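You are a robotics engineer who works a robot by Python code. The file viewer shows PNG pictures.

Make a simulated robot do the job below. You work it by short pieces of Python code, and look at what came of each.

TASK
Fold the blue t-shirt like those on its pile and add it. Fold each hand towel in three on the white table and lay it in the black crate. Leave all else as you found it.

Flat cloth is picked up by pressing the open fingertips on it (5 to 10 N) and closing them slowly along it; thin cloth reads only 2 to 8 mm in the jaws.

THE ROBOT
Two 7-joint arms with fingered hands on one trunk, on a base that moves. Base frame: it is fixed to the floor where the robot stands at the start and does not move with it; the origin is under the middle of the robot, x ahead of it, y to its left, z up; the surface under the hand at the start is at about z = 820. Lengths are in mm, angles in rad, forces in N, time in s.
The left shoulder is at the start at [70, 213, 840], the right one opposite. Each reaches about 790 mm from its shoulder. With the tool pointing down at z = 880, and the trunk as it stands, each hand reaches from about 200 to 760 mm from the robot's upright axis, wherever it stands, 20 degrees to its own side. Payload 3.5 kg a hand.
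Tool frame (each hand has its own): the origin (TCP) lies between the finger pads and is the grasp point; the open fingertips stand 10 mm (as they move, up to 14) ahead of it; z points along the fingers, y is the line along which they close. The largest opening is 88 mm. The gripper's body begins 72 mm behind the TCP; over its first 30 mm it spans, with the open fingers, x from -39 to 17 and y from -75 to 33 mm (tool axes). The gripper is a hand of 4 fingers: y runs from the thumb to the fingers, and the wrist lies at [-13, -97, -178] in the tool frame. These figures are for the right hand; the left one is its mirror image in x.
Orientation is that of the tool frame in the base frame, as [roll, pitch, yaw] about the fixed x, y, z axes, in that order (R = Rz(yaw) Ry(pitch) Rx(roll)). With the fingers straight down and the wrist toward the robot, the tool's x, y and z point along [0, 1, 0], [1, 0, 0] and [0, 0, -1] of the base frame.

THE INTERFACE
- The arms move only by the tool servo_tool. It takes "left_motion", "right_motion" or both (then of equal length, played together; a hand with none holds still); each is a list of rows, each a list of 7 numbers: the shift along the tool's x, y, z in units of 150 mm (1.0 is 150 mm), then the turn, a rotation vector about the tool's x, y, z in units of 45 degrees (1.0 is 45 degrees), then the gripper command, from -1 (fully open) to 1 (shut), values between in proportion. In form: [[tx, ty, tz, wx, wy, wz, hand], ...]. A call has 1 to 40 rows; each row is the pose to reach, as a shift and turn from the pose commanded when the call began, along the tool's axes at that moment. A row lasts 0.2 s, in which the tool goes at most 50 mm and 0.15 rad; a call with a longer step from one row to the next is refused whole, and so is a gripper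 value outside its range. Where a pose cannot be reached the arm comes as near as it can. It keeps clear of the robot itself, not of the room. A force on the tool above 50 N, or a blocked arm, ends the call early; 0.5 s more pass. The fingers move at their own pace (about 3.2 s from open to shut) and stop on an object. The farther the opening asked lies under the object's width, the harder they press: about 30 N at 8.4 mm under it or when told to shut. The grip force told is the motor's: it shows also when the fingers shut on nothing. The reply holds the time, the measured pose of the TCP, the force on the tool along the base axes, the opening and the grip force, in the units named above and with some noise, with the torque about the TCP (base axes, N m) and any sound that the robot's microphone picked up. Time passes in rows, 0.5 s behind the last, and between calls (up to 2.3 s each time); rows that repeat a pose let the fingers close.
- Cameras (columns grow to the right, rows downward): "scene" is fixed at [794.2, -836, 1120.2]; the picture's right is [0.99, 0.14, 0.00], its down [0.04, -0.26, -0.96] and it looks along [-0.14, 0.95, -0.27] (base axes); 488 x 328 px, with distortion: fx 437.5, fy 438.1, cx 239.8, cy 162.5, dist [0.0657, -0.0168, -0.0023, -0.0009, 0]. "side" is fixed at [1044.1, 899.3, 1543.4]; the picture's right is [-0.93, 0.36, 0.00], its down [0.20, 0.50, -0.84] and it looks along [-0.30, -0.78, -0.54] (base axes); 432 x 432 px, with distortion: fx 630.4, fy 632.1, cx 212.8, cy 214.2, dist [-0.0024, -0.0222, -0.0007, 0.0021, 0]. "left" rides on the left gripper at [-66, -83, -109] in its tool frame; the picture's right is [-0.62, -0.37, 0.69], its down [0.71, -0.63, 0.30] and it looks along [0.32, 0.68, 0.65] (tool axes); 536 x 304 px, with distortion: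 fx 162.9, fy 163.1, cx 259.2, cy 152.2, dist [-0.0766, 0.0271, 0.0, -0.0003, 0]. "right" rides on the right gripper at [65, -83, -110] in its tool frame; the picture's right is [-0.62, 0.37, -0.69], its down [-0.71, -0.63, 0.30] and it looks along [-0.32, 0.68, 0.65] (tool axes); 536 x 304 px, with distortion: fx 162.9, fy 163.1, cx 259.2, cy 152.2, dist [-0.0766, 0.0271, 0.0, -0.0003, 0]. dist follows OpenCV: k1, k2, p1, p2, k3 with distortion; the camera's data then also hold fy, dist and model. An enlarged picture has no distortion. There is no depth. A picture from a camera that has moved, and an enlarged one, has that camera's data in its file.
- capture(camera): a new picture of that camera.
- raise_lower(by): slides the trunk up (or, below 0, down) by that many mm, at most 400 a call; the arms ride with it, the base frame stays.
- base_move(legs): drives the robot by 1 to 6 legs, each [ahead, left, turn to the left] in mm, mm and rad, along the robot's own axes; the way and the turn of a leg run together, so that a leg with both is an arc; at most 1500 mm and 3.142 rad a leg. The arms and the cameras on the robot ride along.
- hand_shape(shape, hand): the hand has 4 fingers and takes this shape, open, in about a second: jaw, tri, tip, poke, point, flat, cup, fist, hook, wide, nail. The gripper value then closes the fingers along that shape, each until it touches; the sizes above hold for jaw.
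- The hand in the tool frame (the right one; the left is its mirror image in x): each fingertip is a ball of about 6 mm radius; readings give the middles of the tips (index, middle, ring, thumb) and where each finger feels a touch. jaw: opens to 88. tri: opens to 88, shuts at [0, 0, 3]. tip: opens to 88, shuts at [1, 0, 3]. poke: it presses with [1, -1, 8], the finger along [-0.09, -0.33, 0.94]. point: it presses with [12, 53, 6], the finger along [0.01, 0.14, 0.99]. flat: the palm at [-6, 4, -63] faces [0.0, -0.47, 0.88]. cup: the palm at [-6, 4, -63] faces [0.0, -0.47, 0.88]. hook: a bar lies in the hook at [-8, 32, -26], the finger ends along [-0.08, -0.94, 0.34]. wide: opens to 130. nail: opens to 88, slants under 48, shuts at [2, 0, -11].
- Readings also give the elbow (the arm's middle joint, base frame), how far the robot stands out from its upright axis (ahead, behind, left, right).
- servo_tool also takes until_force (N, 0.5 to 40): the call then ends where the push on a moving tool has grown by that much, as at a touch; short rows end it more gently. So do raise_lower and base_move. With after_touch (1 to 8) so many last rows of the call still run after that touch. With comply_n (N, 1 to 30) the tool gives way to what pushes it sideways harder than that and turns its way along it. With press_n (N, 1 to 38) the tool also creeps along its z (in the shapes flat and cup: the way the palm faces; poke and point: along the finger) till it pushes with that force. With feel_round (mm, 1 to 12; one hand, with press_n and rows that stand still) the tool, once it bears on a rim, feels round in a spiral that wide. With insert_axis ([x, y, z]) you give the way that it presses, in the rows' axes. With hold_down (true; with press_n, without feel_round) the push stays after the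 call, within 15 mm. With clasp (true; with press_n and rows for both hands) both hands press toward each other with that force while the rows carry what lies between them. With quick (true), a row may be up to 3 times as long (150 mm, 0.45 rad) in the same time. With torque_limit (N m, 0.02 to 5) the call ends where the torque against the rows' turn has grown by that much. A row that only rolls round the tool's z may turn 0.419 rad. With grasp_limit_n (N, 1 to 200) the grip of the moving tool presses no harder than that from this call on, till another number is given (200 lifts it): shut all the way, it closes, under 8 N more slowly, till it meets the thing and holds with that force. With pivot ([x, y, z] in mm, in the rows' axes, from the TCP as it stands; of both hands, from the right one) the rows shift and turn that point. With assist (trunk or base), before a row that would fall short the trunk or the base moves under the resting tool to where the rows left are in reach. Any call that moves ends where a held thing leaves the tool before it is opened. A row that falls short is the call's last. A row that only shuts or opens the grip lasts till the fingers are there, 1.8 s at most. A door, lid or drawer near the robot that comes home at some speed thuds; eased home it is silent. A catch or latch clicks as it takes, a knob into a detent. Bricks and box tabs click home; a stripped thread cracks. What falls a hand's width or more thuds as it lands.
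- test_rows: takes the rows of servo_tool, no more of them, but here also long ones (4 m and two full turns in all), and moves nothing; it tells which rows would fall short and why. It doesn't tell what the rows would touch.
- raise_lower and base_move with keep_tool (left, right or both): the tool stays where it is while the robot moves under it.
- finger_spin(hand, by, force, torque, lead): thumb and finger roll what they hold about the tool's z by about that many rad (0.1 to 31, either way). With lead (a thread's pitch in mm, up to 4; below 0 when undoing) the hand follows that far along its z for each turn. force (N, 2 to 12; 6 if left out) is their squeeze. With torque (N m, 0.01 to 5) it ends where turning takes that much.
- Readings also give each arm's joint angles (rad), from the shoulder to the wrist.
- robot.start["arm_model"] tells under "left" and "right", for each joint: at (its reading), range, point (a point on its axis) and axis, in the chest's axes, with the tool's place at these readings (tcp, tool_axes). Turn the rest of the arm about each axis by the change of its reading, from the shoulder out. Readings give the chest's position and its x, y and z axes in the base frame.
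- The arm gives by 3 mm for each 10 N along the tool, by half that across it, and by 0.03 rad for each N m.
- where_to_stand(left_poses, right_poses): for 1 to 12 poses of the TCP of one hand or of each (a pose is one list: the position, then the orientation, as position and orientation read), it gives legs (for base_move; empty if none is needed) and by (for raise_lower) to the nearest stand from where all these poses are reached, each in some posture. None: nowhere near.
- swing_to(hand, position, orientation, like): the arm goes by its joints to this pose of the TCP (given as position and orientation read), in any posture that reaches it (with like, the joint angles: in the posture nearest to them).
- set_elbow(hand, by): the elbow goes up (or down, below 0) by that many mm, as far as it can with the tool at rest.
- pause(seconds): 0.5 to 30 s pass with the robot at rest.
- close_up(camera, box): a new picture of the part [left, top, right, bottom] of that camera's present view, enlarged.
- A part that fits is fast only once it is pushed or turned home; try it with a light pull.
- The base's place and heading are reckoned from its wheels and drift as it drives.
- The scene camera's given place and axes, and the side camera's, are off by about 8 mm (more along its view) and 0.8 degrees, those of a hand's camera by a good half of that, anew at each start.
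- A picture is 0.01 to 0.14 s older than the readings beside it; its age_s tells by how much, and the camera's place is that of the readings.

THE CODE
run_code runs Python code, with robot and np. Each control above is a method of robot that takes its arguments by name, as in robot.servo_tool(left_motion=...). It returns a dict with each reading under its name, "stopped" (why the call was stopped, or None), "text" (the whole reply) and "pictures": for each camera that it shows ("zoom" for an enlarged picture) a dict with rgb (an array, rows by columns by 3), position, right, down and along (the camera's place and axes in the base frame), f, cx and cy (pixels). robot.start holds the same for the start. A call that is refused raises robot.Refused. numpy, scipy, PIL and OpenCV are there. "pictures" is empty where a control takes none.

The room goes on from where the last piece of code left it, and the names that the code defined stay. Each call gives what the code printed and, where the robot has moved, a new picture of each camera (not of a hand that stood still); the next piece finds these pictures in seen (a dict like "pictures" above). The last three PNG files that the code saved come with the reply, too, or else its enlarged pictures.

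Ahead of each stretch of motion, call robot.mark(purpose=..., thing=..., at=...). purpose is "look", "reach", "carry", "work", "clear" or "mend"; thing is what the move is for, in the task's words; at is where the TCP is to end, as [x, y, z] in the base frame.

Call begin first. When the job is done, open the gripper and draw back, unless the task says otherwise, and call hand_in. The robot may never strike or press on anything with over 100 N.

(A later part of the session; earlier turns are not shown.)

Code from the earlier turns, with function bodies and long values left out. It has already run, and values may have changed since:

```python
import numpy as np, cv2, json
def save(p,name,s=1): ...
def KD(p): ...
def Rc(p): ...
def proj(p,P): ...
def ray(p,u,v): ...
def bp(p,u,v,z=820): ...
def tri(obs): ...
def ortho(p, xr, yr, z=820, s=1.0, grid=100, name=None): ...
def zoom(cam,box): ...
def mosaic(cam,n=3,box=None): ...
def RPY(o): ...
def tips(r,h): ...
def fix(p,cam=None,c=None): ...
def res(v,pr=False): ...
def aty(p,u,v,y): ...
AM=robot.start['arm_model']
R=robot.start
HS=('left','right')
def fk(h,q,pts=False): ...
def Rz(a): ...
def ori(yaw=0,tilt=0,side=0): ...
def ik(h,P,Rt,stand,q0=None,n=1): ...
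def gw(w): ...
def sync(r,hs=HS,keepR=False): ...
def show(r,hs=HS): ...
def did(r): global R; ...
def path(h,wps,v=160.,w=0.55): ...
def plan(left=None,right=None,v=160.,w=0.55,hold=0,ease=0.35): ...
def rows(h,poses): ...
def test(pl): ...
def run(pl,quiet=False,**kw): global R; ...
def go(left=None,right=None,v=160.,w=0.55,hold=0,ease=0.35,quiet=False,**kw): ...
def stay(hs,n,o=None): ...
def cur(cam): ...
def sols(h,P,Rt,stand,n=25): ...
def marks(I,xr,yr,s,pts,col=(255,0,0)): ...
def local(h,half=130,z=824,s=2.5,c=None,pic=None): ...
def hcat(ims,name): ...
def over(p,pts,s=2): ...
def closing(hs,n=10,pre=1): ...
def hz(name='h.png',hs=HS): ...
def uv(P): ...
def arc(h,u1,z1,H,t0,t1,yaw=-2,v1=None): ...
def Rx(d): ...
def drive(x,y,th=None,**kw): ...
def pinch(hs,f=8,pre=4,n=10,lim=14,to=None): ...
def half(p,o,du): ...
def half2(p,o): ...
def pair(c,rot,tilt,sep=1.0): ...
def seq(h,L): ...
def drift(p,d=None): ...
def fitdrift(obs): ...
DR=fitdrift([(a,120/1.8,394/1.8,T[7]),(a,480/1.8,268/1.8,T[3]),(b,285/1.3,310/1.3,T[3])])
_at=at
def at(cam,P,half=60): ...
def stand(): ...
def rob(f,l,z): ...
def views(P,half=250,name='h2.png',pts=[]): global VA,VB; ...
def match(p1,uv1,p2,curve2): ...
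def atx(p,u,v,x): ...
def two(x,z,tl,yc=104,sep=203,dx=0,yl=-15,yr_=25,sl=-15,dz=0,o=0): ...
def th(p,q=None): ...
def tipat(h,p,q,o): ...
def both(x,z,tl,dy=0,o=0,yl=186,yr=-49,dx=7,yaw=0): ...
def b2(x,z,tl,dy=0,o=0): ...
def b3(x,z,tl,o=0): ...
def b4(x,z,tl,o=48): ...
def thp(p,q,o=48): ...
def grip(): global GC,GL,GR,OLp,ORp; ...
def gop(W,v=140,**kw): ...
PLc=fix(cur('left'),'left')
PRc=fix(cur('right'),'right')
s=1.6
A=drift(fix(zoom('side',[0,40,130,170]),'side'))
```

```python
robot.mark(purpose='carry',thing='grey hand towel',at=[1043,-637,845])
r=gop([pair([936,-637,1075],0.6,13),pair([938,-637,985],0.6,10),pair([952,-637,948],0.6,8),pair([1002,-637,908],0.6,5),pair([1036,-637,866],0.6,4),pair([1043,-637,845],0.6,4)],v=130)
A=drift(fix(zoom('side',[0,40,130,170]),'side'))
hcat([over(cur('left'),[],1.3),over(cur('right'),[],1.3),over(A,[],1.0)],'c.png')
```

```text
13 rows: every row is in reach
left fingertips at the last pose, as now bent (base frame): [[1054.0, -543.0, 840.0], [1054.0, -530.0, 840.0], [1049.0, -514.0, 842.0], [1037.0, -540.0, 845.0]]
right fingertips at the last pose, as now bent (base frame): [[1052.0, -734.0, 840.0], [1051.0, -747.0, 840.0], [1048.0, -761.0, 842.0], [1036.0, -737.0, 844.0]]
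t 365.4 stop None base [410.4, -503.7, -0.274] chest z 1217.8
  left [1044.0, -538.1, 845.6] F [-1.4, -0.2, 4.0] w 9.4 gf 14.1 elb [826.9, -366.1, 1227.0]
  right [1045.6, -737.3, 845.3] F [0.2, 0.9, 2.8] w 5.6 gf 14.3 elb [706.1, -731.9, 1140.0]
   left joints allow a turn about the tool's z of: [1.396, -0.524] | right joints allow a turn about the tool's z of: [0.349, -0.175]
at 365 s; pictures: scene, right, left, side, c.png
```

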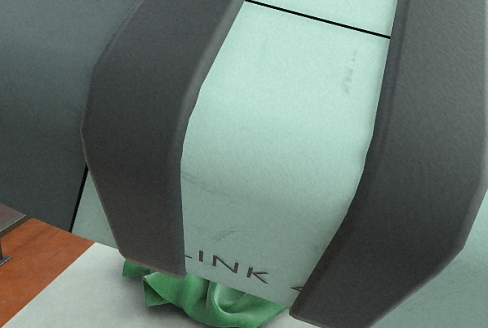

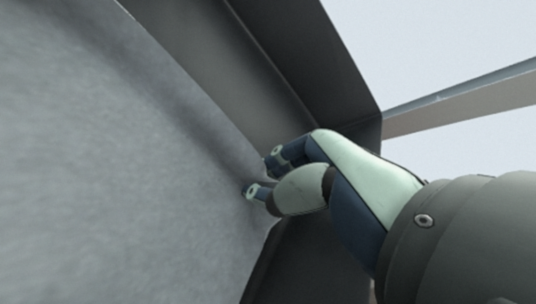

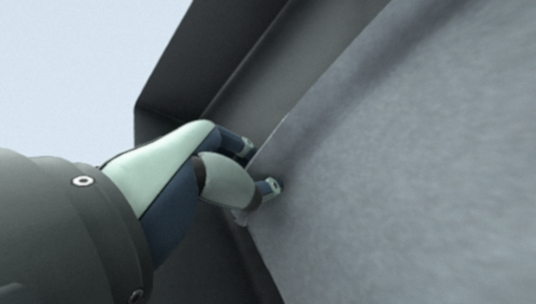

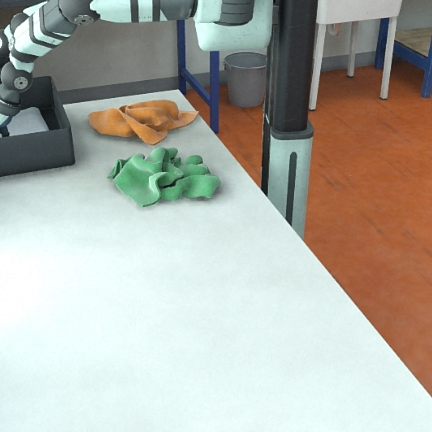

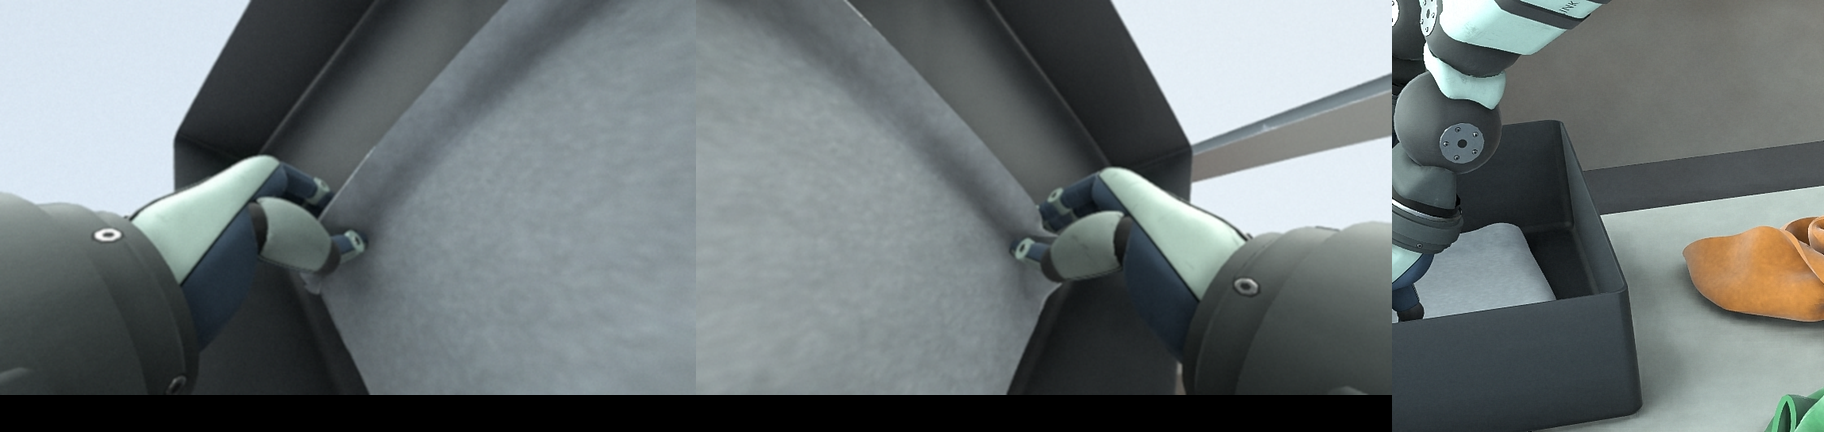

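```python
robot.mark(purpose='clear',thing='grey hand towel',at=[1020,-637,985])
def pz(c,tl,o): 
    a,b=pair(c,0.6,tl); return (a[0],a[1],o),(b[0],b[1],o)
X=[([1043,-637,847],4,50)]*3+[([1044,-637,849],4,50),([1045,-637,853],4,50),([1045,-637,864],5,50),([1042,-637,890],6,50),([1035,-637,925],7,50),([1026,-637,962],8,50),([1020,-637,985],8,50)]
pl={h:seq(h,[pz(*x)[i] for x in X]) for i,h in enumerate(HS)}
t=test(pl)['text']; print(t[:60])
if 'every row' in t:
    run(pl)
    A=drift(fix(zoom('side',[0,70,100,170]),'side'))
    hcat([over(cur('left'),[],1.3),over(cur('right'),[],1.3),over(A,[],1.0)],'hh.png')
    hcat([local('left',200,840,s=1.6,c=[1030,-620,0]),local('right',200,840,s=1.6,c=[1030,-660,0])],'l.png')
```

```text
10 rows: every row is in reach
left fingertips at the last pose, as now bent (base frame): [[1031.0, -542.0, 981.0], [1031.0, -530.0, 980.0], [1026.0, -514.0, 982.0], [1014.0, -540.0, 984.0]]
right fingertips at the last pose, as now bent (base frame): [[1029.0, -734.0, 981.0], [1028.0, -747.0, 980.0], [1025.0, -761.0, 982.0], [1013.0, -737.0, 983.0]]
every row is in reach
left fingertips at the last pose, as n
t 368.5 stop None base [410.4, -503.7, -0.274] chest z 1216.6
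  left [1019.5, -538.3, 984.6] F [0.0, 0.2, 0.1] w 49.1 gf 0.1 elb [810.0, -330.1, 1326.0]
  right [1019.6, -737.8, 984.7] F [0.0, 0.5, 0.4] w 52.0 gf 0.0 elb [687.1, -821.0, 1302.9]
   left joints allow a turn about the tool's z of: [2.269, -0.873] | right joints allow a turn about the tool's z of: [0.873, -1.047]
at 369 s; pictures: scene, right, left, side, hh.png, l.png
```

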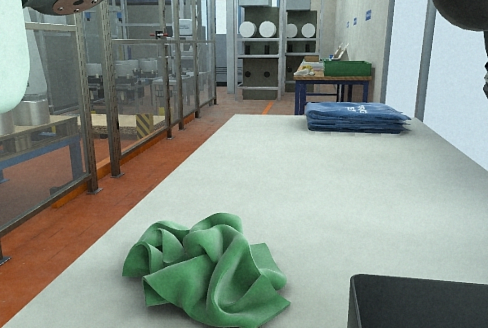

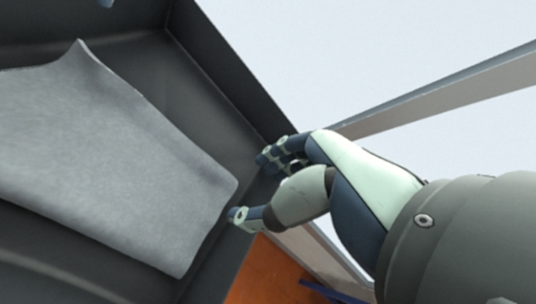

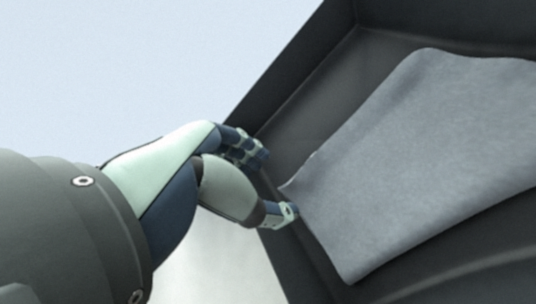

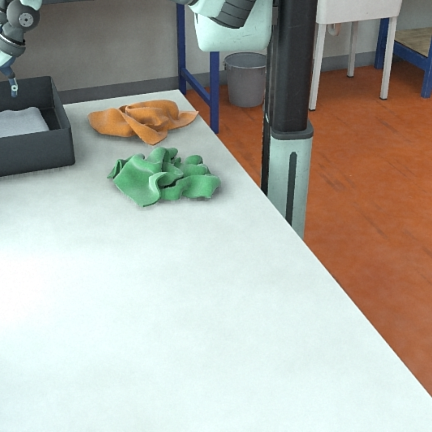

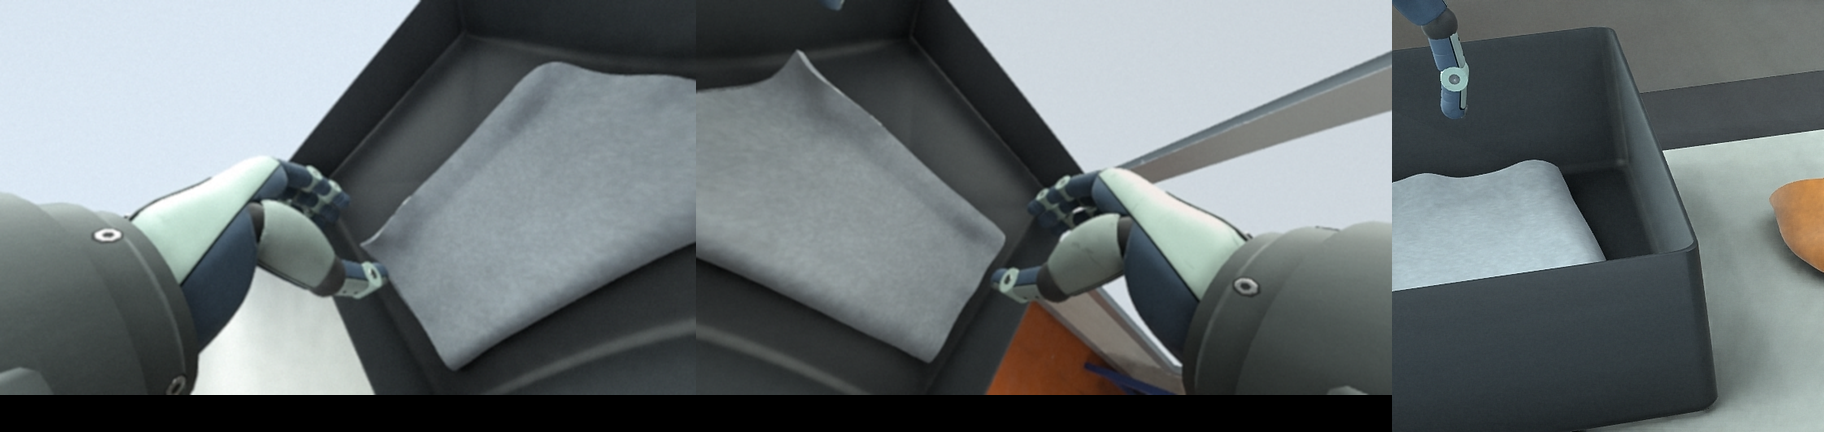

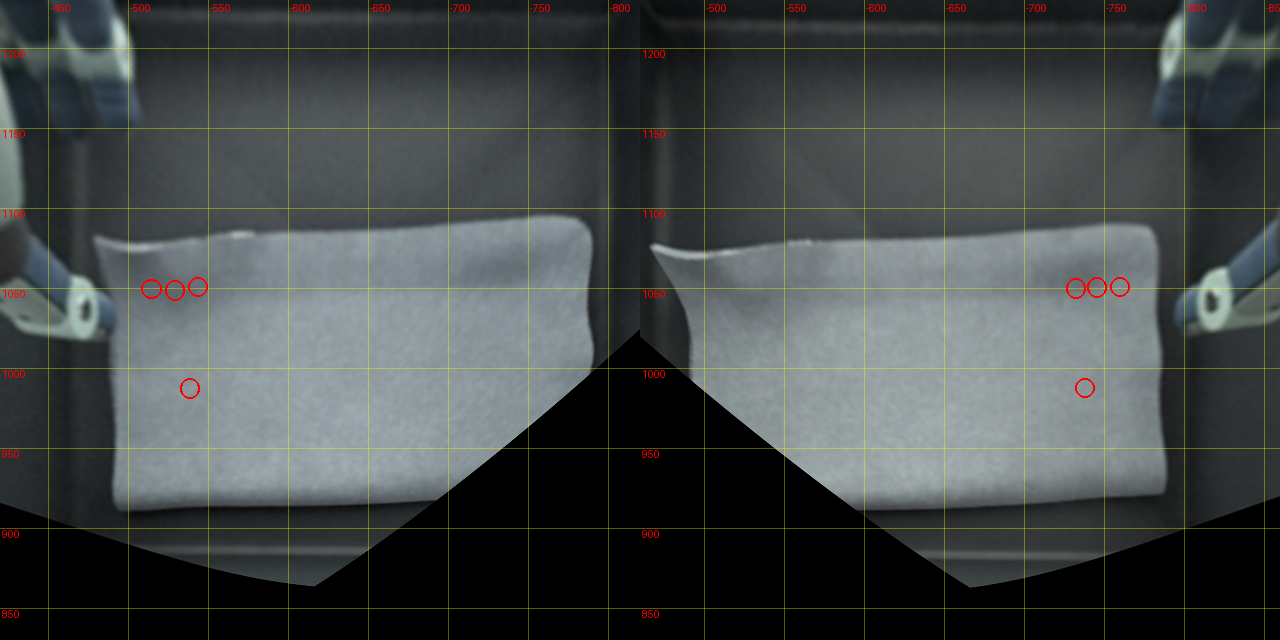

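```python
print(DR)
VA=at('scene',[690,-315,850],175); VB=at('side',[690,-315,850],150)
hcat([over(VA,[],1.9),over(VB,[],1.7)],'c.png')
```

```text
[11.815  7.111  0.002]
at 369 s; pictures: c.png
```

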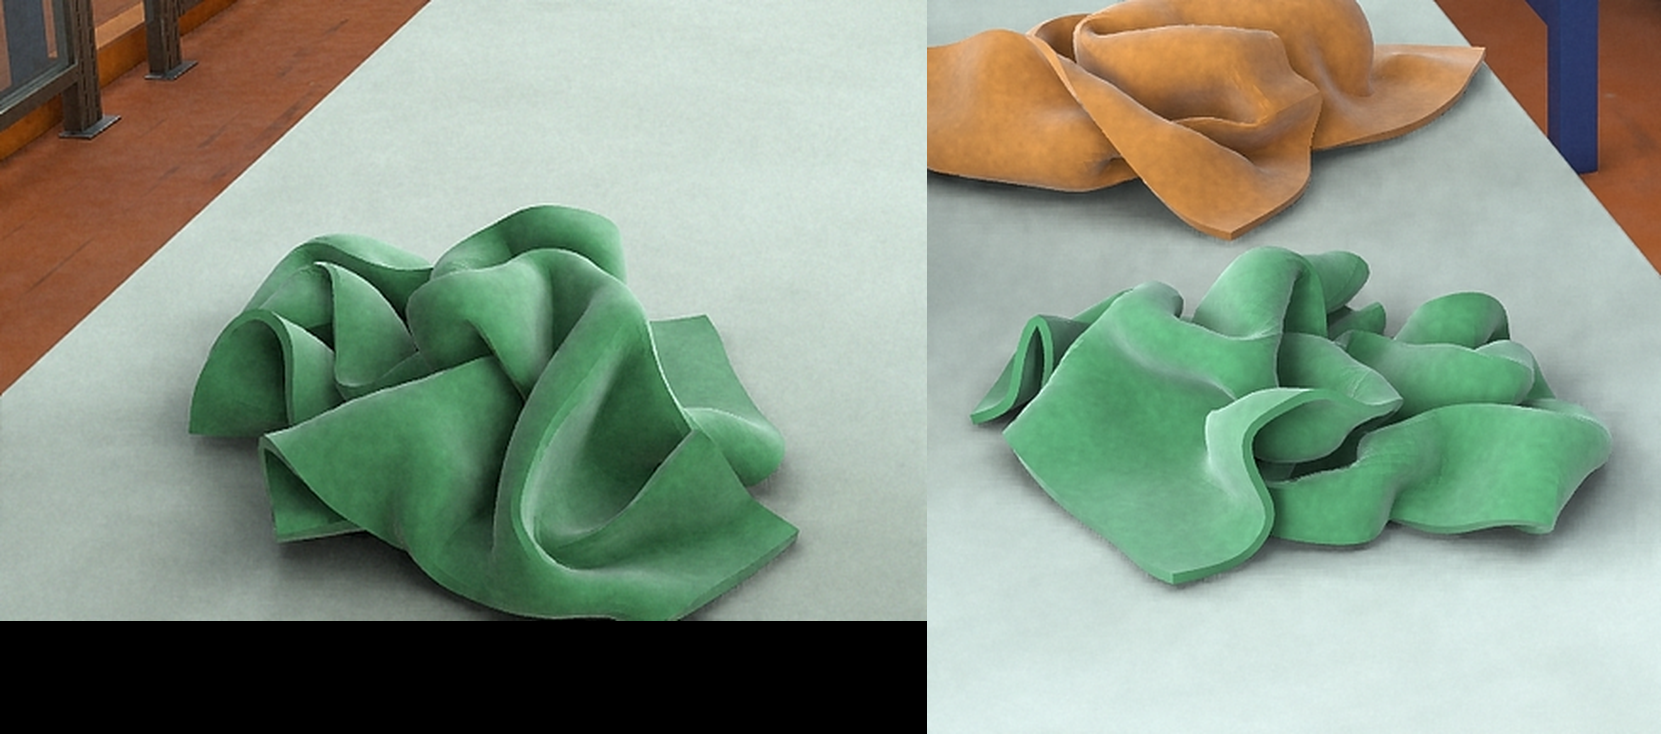

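```python
def TS(a,b): return tri([(VA,a[0]/1.9,a[1]/1.9),(VB,(b[0]-927)/1.7,b[1]/1.7)])
print('I',TS((707,316),(1172,574)),'J',TS((797,530),(973,412)),'Jridge',TS((700,430),(1040,315)))
print('N',bp(VA,277/1.9,538/1.9,823),'M',bp(VA,190/1.9,435/1.9,823),'apexN',TS((262,436),(1366,262)), 'edge low',bp(VA,600/1.9,618/1.9,824),bp(VA,410/1.9,550/1.9,828))
A=at('scene',[620,-390,845],75); B=at('side',[620,-370,850],75); C=at('scene',[770,-390,845],75)
hcat([over(A,[],1.4),over(B,[],1.2),over(C,[],1.2)],'d.png')
```

```text
I (array([ 773.24 , -213.818,  828.629]), [0.20618411237395035, 0.2061841123739411]) J (array([ 813.704, -367.121,  827.504]), [0.3615106850503572, 0.3615106850504045]) Jridge (array([ 781.497, -371.119,  864.044]), [0.5448492157403184, 0.5448492157405758])
N [ 643.937 -386.624  823.   ] M [ 590.04  -326.522  823.   ] apexN (array([ 637.906, -379.886,  856.661]), [0.6522168034175563, 0.6522168034174758]) edge low [ 755.653 -416.516  824.   ] [ 691.249 -395.064  828.   ]
at 369 s; pictures: d.png
```

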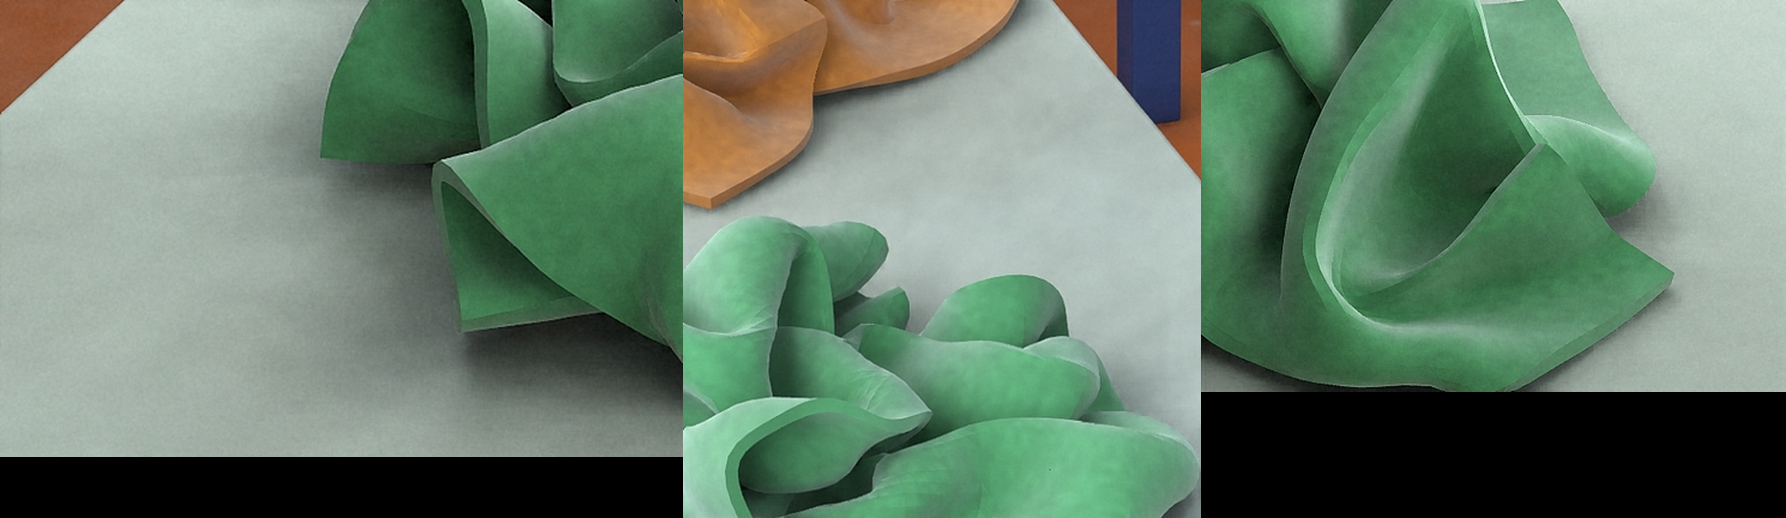

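```python
for st in [(200,-110,0,1217),(230,-100,0,1217),(170,-110,0,1217)]:
    print(st,[ (round(e),q.round(2)) for e,q in [ik('right',[760,-251,836],ori(113,0,3),st)]])
print(AM['right']['range'])
robot.mark(purpose='reach',thing='green hand towel',at=[760,-251,836])
drive(215,-110,0.0)
hcat([over(cur('left'),[],1.5),over(cur('right'),[],1.5)],'hh.png')
A=fix(_at('side',np.array(R['right_position'])-[15,7,0],70),'side') if False else _at('side',np.array(R['right_position'])-[15,7,0],70)
B=_at('scene',np.array(R['right_position'])-[15,7,0],70)
hcat([over(drift(A),tips(R,'right'),1.4),over(drift(B),tips(R,'right'),1.4)],'c.png')
```

```text
(200, -110, 0, 1217) [(0, array([ 1.39,  0.14,  0.52,  0.44, -0.14, -1.33, -1.96]))]
(230, -100, 0, 1217) [(0, array([ 1.57,  0.24,  0.41,  0.85, -0.23, -1.12, -1.92]))]
(170, -110, 0, 1217) [(16, array([ 1.31,  0.07,  0.57,  0.2 ,  0.  , -1.42, -2.08]))]
[[-1.15192, 2.96706], [-0.40143, 2.56563], [-2.56563, 2.56563], [0.03491, 2.51327], [-1.46608, 1.46608], [-2.00713, 2.00713], [-3.00197, 3.00197]]
t 371.9 stop None base [214.5, -95.6, 0.002] chest z 1216.6
  left [809.3, 33.0, 984.7] F [-0.1, 0.1, -0.1] w 49.1 gf 0.2 elb [550.9, 177.0, 1325.9]
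  right [863.3, -159.5, 984.6] F [-0.1, 0.4, 0.1] w 52.0 gf 0.0 elb [565.0, -329.0, 1301.8]
at 372 s; pictures: scene, right, left, side, hh.png, c.png
```

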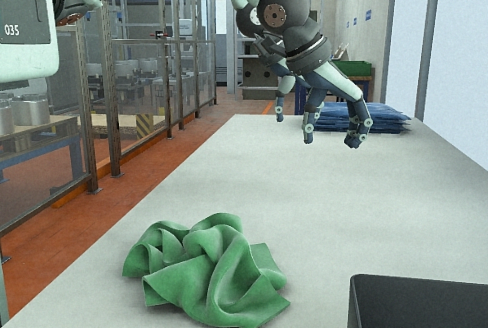

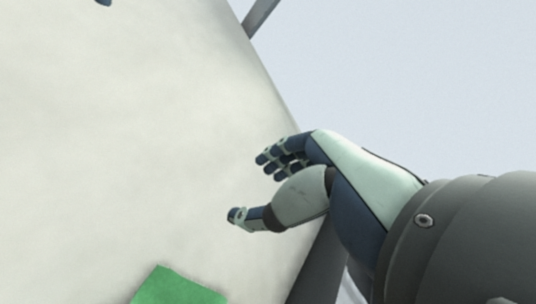

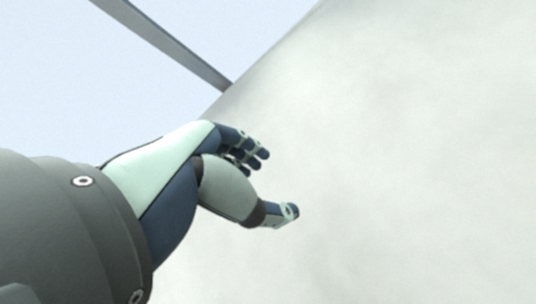

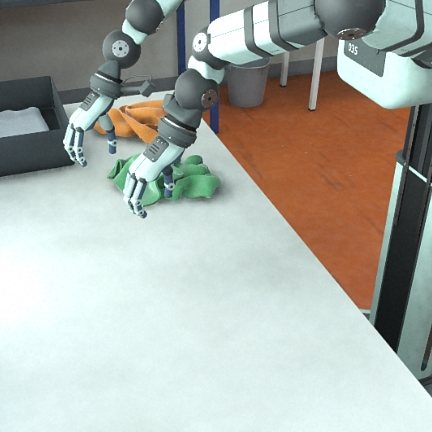

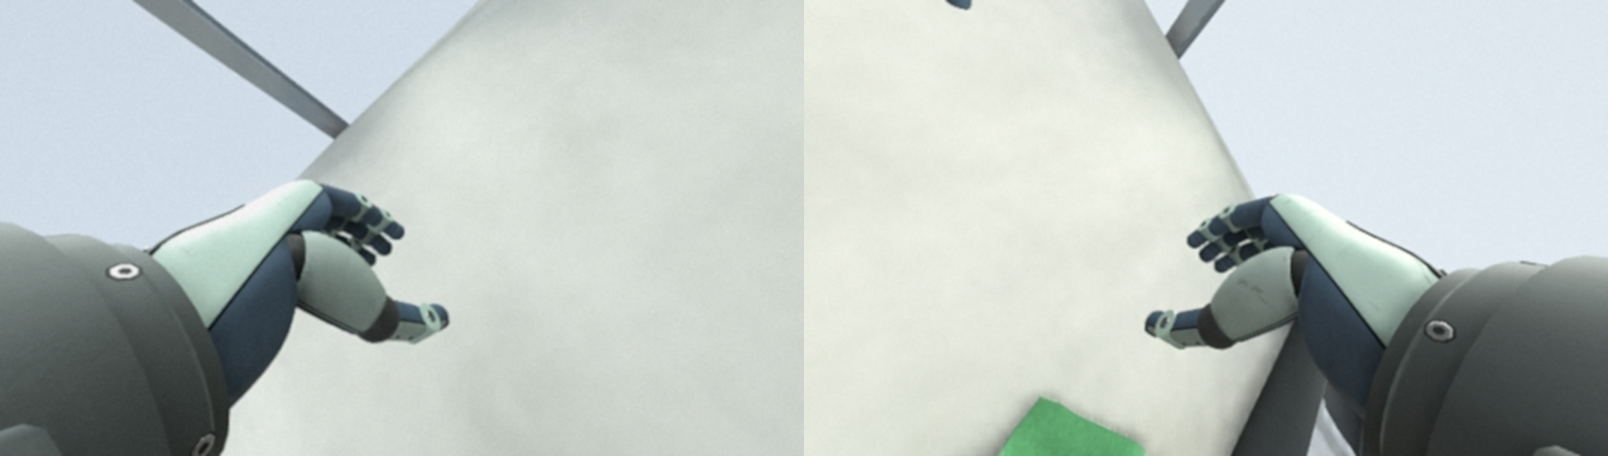

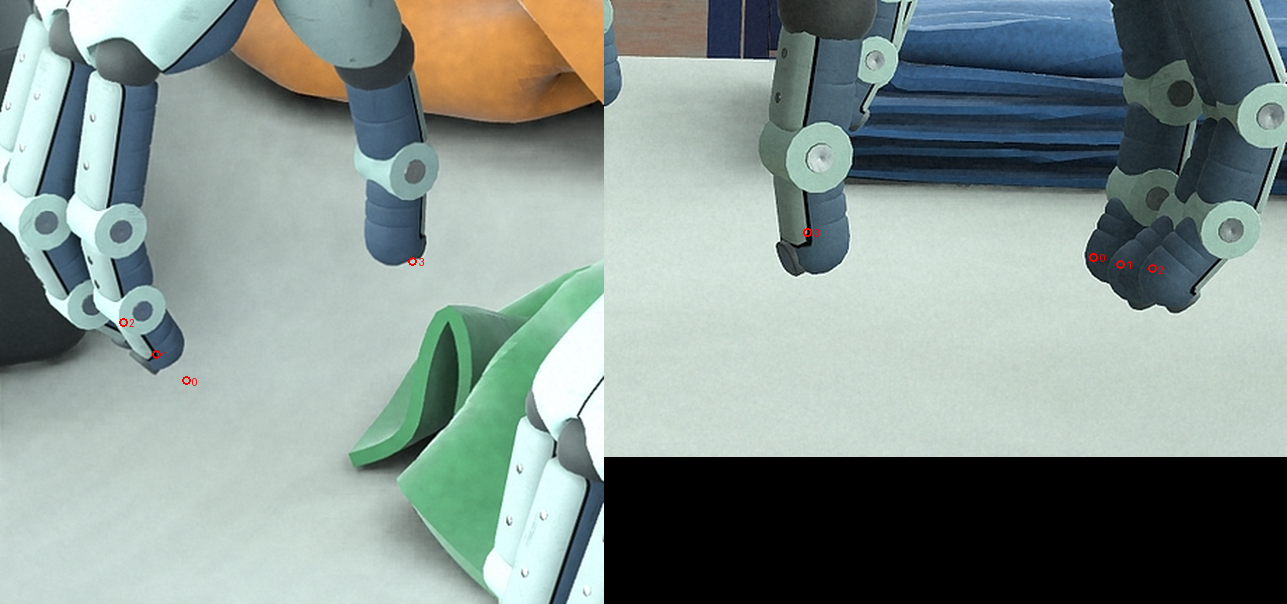

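```python
T=tips(R,'right')
DR=fitdrift([(A,396/1.4,238/1.4,T[3]),(A,162/1.4,347/1.4,T[0]),(B,(820-604)/1.4,248/1.4,T[3]),(B,(1108-604)/1.4,258/1.4,T[0])])
PRc=fix(cur('right'),'right'); print('I by hand cam',bp(PRc,(1041-804)/1.5,397/1.5,828))
VA=at('scene',[760,-250,840],80); VB=at('side',[760,-250,840],80)
hcat([over(VA,[],1.3),over(VB,[],1.3),local('right',110,828,c=[780,-230,0])],'d.png')
```

```text
drift [10.037 20.702  0.003] res 2.7
I by hand cam [ 773.744 -201.869  828.   ]
at 372 s; pictures: d.png
```

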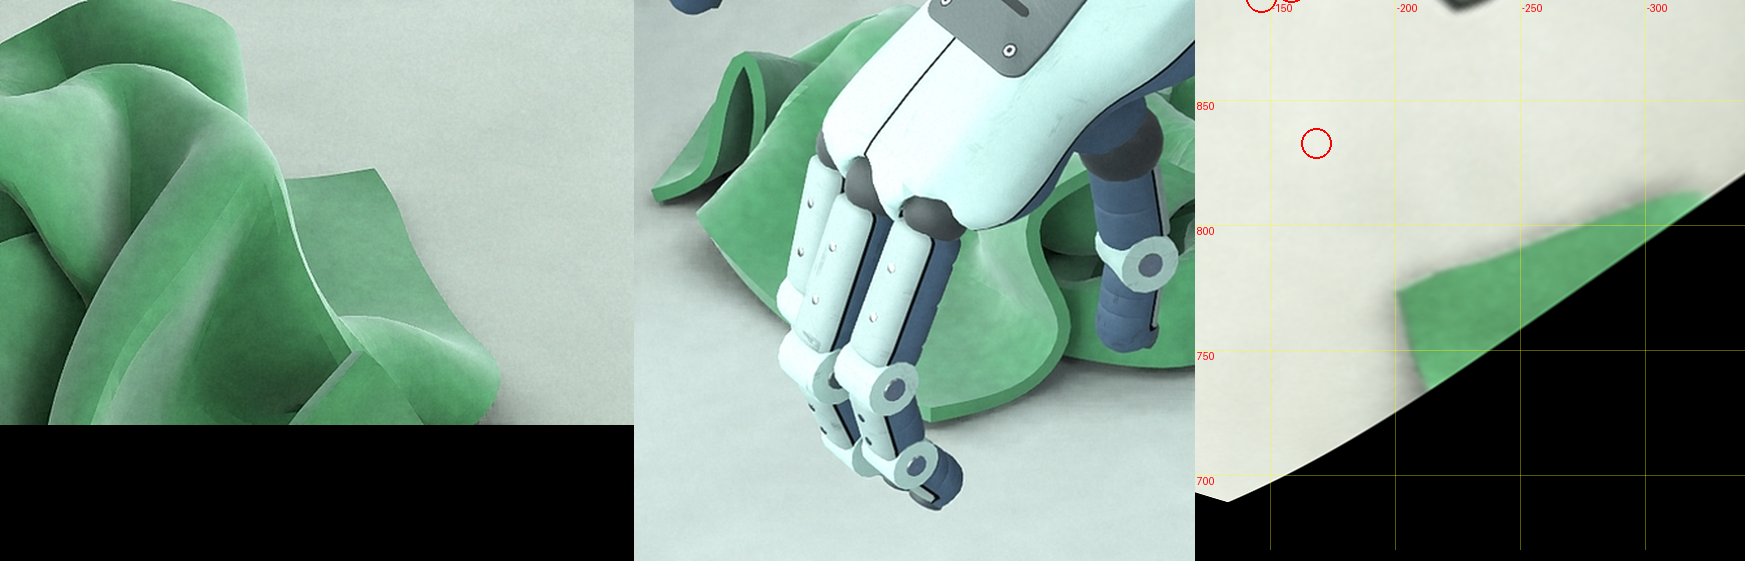

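```python
QI=ori(110,0,2); PI=np.array([759,-232,839.])
pl=plan(right=[([800,-200,950],ori(65,-3,3),44),(PI+[4,4,45],QI,44),(PI,QI,44)],left=[([700,140,1000],ori(0,0,-45),42)],v=150,w=0.65)
t=test(pl)['text']; print(t[:200],len(pl['right']))
if 'every row' in t:
    robot.mark(purpose='reach',thing='green hand towel',at=PI.tolist())
    run(pl)
    hcat([over(at('side',[760,-230,840],70),[],1.3),local('right',80,826)],'c.png')
```

```text
18 rows: every row is in reach
left fingertips at the last pose, as now bent (base frame): [[732.0, 134.0, 1002.0], [731.0, 143.0, 991.0], [732.0, 156.0, 984.0], [669.0, 139.0, 999.0]]
right fingertips at the last pose, as now bent (base frame): [[744.0, -205.0, 835.0], [757.0, -200.0, 836.0], [770.0, -195.0, 838.0], [770.0, -262.0, 836.0]]
every row is in reach
left fingertips at the last pose, as now bent (base frame): [[732.0, 134.0, 1002.0], [731.0, 143.0, 991.0], [732.0, 156.0, 984.0], [669.0, 139.0, 999.0]]
right fingertips at the  18
t 376.6 stop None base [214.5, -95.5, 0.002] chest z 1216.5
  left [701.2, 139.9, 1000.3] F [-0.3, 0.7, -0.1] w 41.3 gf 0.0 elb [363.9, 401.9, 1237.0]
  right [760.0, -232.3, 838.1] F [0.1, 0.4, 0.1] w 44.4 gf 0.0 elb [572.0, -363.0, 1189.1]
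   left joints allow a turn about the tool's z of: [3.665, -4.538] | right joints allow a turn about the tool's z of: [3.316, -0.349]
at 377 s; pictures: scene, right, left, side, c.png
```

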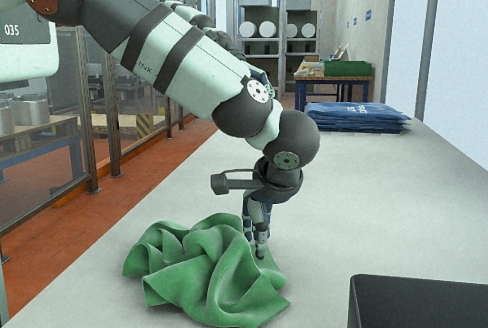

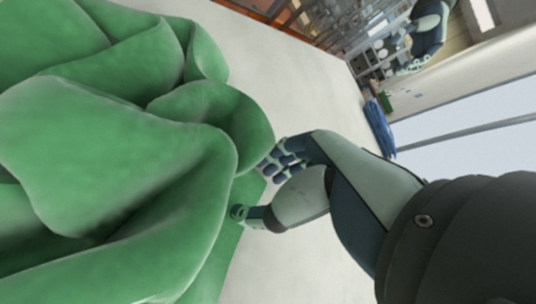

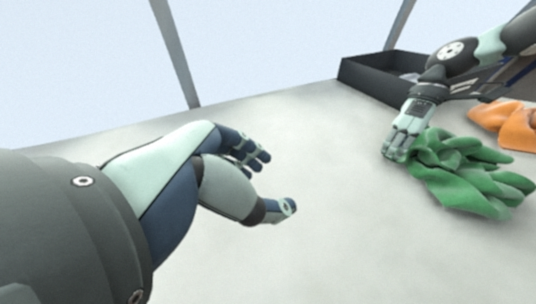

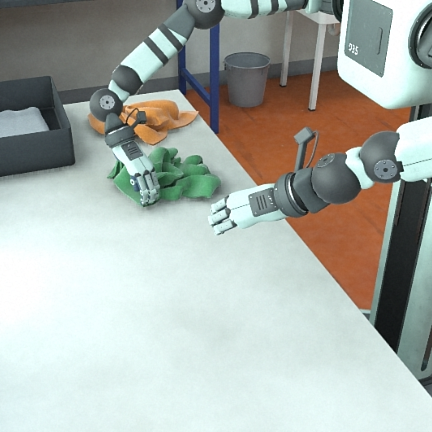

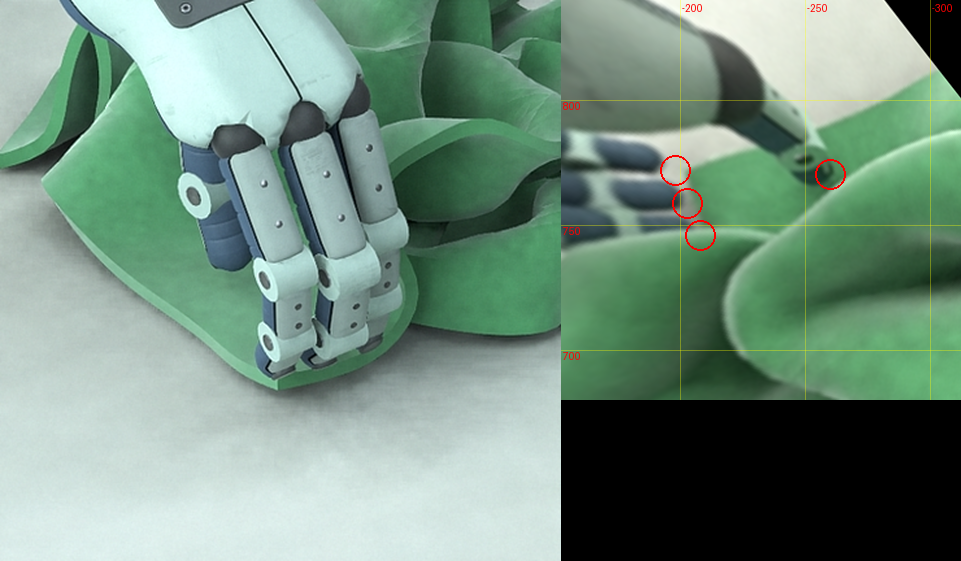

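```python
robot.mark(purpose='reach',thing='green hand towel',at=[760,-232,831])
r=pinch(['right'],f=7,pre=4,n=10,lim=14)
hcat([over(at('side',[760,-230,840],70),[],1.3),over(at('scene',[765,-230,840],50),[],1.3)],'d.png')
```

```text
pressed [([759.8, -232.2, 830.7], [-0.2, 0.6, 7.3])]
t 382.1 stop None base [214.5, -95.5, 0.002] chest z 1216.8
  right [760.1, -231.0, 829.1] F [0.3, 0.9, 7.3] w 13.0 gf 14.0 elb [571.1, -359.9, 1177.1]
   right joints allow a turn about the tool's z of: [3.316, -0.175]
[[[5.5, 10.4, 2.9], [-8.4, 13.6, 3.2], [-23.5, 9.3, 0.0], [2.2, -4.1, 0.3]]]
at 382 s; pictures: scene, right, side, d.png
```

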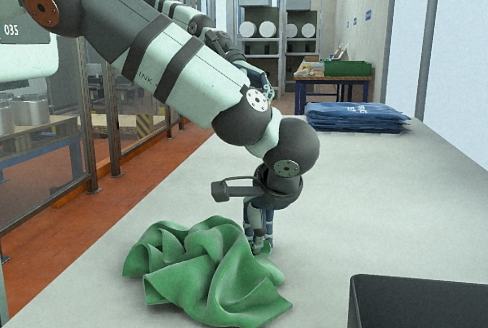

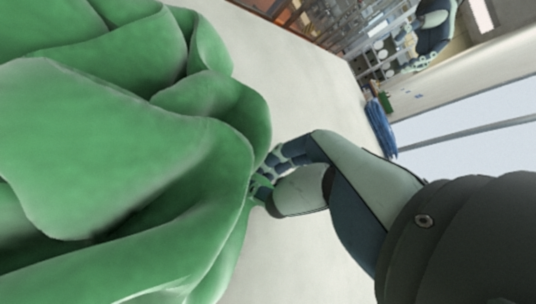

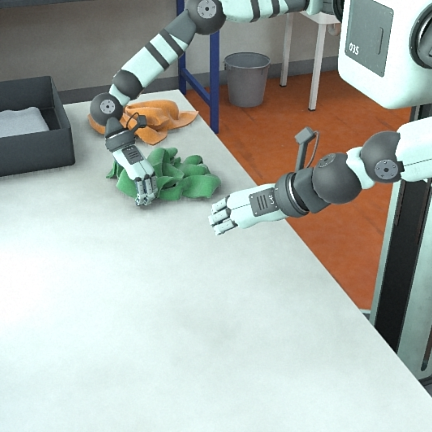

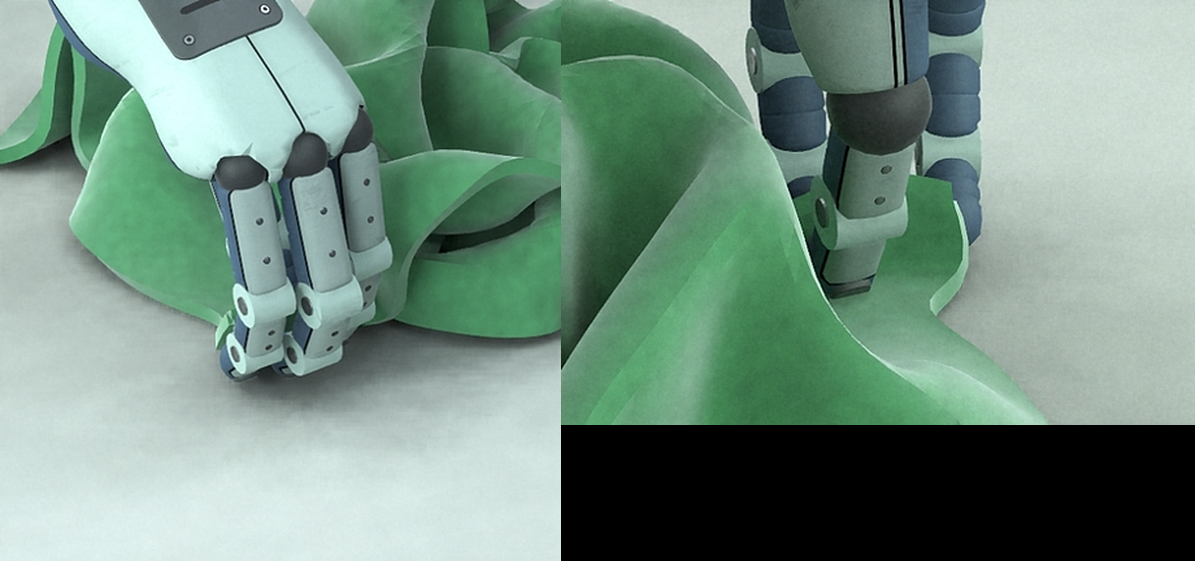

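```python
sync(R,['right'],keepR=True)
pl=plan(right=[([757,-226,890],ori(106,2,2),0),([725,-200,1050],ori(65,15,2),0),([670,-170,1235],ori(15,35,0),0)],v=190,w=0.65)
t=test(pl)['text']; print(t[:300],len(pl['right']))
if 'every row' in t:
    robot.mark(purpose='work',thing='green hand towel',at=[670,-170,1235])
    run(pl)
```

```text
19 rows: every row is in reach
right fingertips at the last pose, as now bent (base frame): [[678.0, -164.0, 1235.0], [683.0, -177.0, 1236.0], [682.0, -192.0, 1237.0], [665.0, -170.0, 1229.0]]
every row is in reach
right fingertips at the last pose, as now bent (base frame): [[678.0, -164.0, 1235.0], [683.0, -177.0, 1236.0], [682.0, -192.0, 1237.0], [665.0, -170.0, 1229.0]] 19
t 387.0 stop None base [214.5, -95.5, 0.002] chest z 1216.4
  right [668.2, -170.6, 1231.2] F [0.2, 1.4, -1.0] w 11.3 gf 14.3 elb [378.0, -434.0, 1467.0]
   right joints allow a turn about the tool's z of: [3.665, -3.316]
at 387 s; pictures: scene, right, side
```

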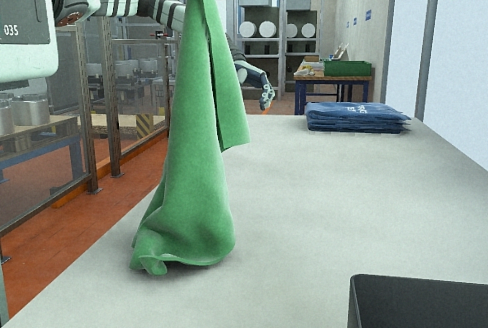

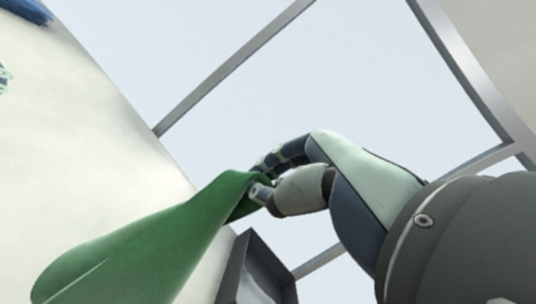

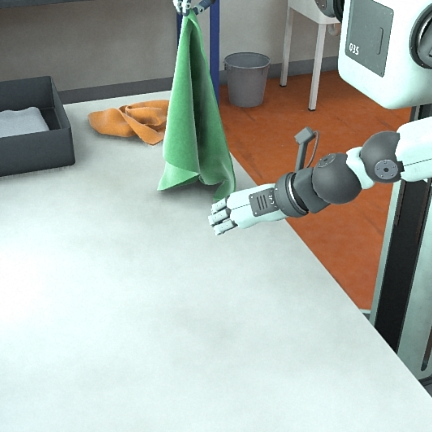

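```python
VA=at('scene',[700,-150,1040],150); VB=at('side',[700,-150,1080],190); ZL=fix(zoom('left',[330,0,536,200]),'left')
hcat([over(VA,[],1.4),over(VB,[],1.5),over(cur('left'),[],1.1)],'c.png')
```

```text
at 390 s; pictures: c.png
```

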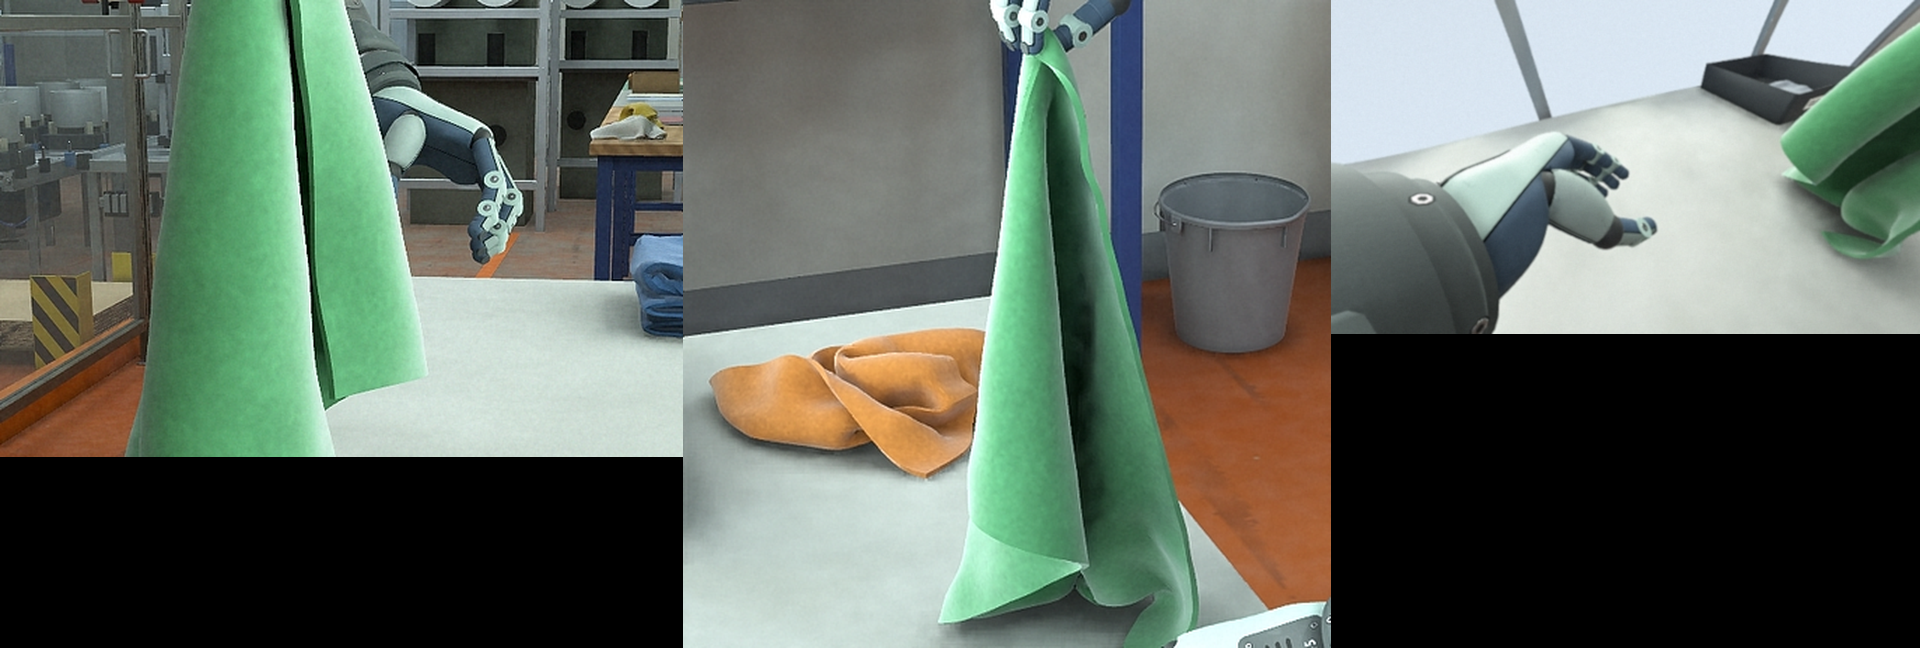

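```python
ZR=fix(zoom('right',[0,130,300,304]),'right'); ZL=fix(zoom('left',[380,40,536,250]),'left')
hcat([over(ZR,[],1.7),over(ZL,[],1.7)],'d.png')
V2=at('scene',[690,-170,900],130); hcat([over(V2,[],1.8),over(at('side',[670,-160,1210],50),[],1.2)],'c.png')
```

```text
at 390 s; pictures: d.png, c.png
```

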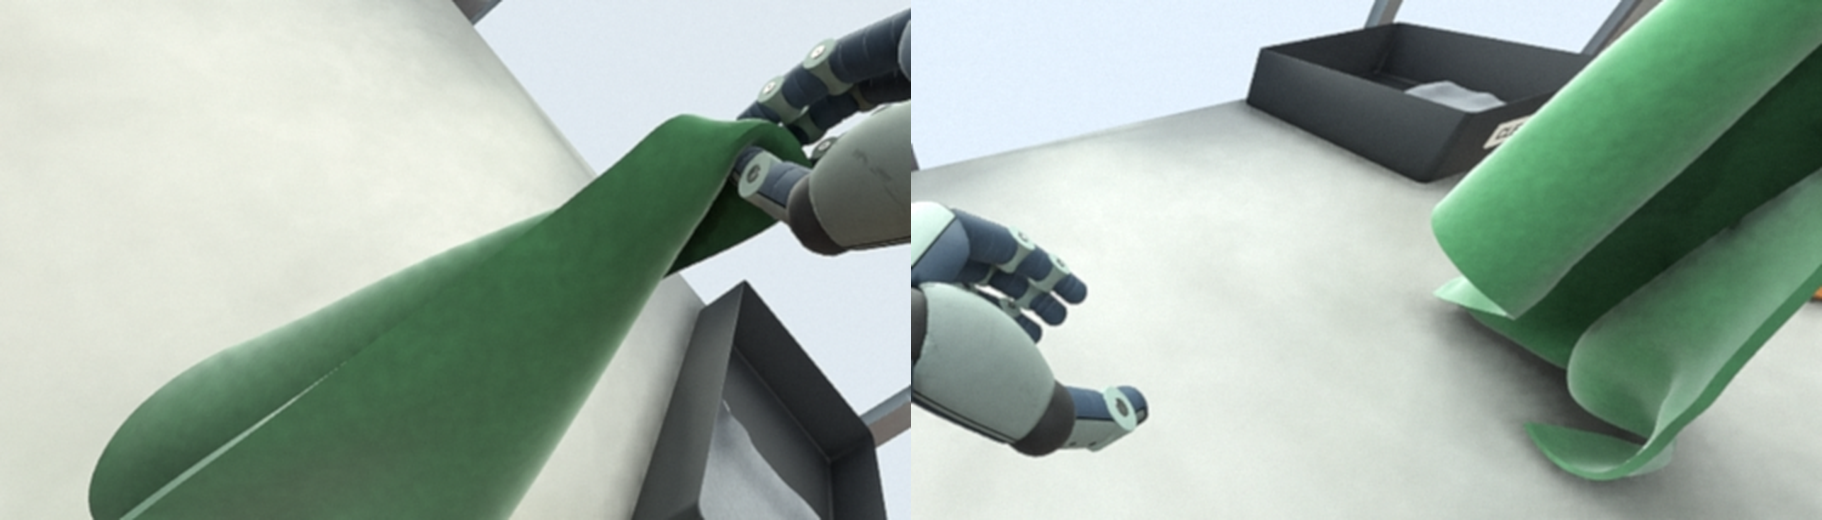

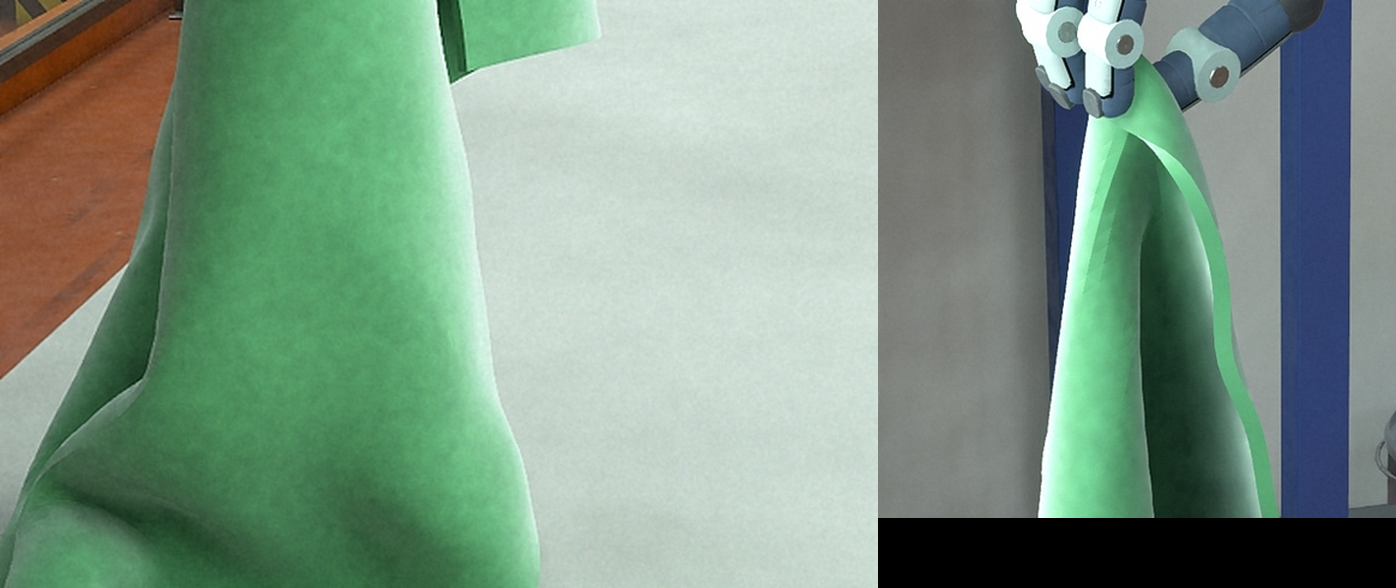

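```python
robot.mark(purpose='work',thing='green hand towel',at=[455,-170,1235])
drive(0,-96)
VA=at('scene',[480,-170,1000],210); VB=at('side',[470,-150,1020],230)
hcat([over(VA,[],1.4),over(VB,[],1.5),over(cur('left'),[],1.1)],'c.png')
```

```text
t 391.8 stop None base [-0.8, -97.0, -0.003] chest z 1216.3
  left [486.0, 138.3, 1001.5] F [-0.3, 0.4, -0.3] w 41.3 gf 0.0 elb [153.1, 401.0, 1237.0]
  right [452.2, -172.4, 1231.9] F [-0.3, 1.5, -1.0] w 11.3 gf 14.2 elb [163.1, -433.9, 1467.0]
at 392 s; pictures: scene, right, left, side, c.png
```

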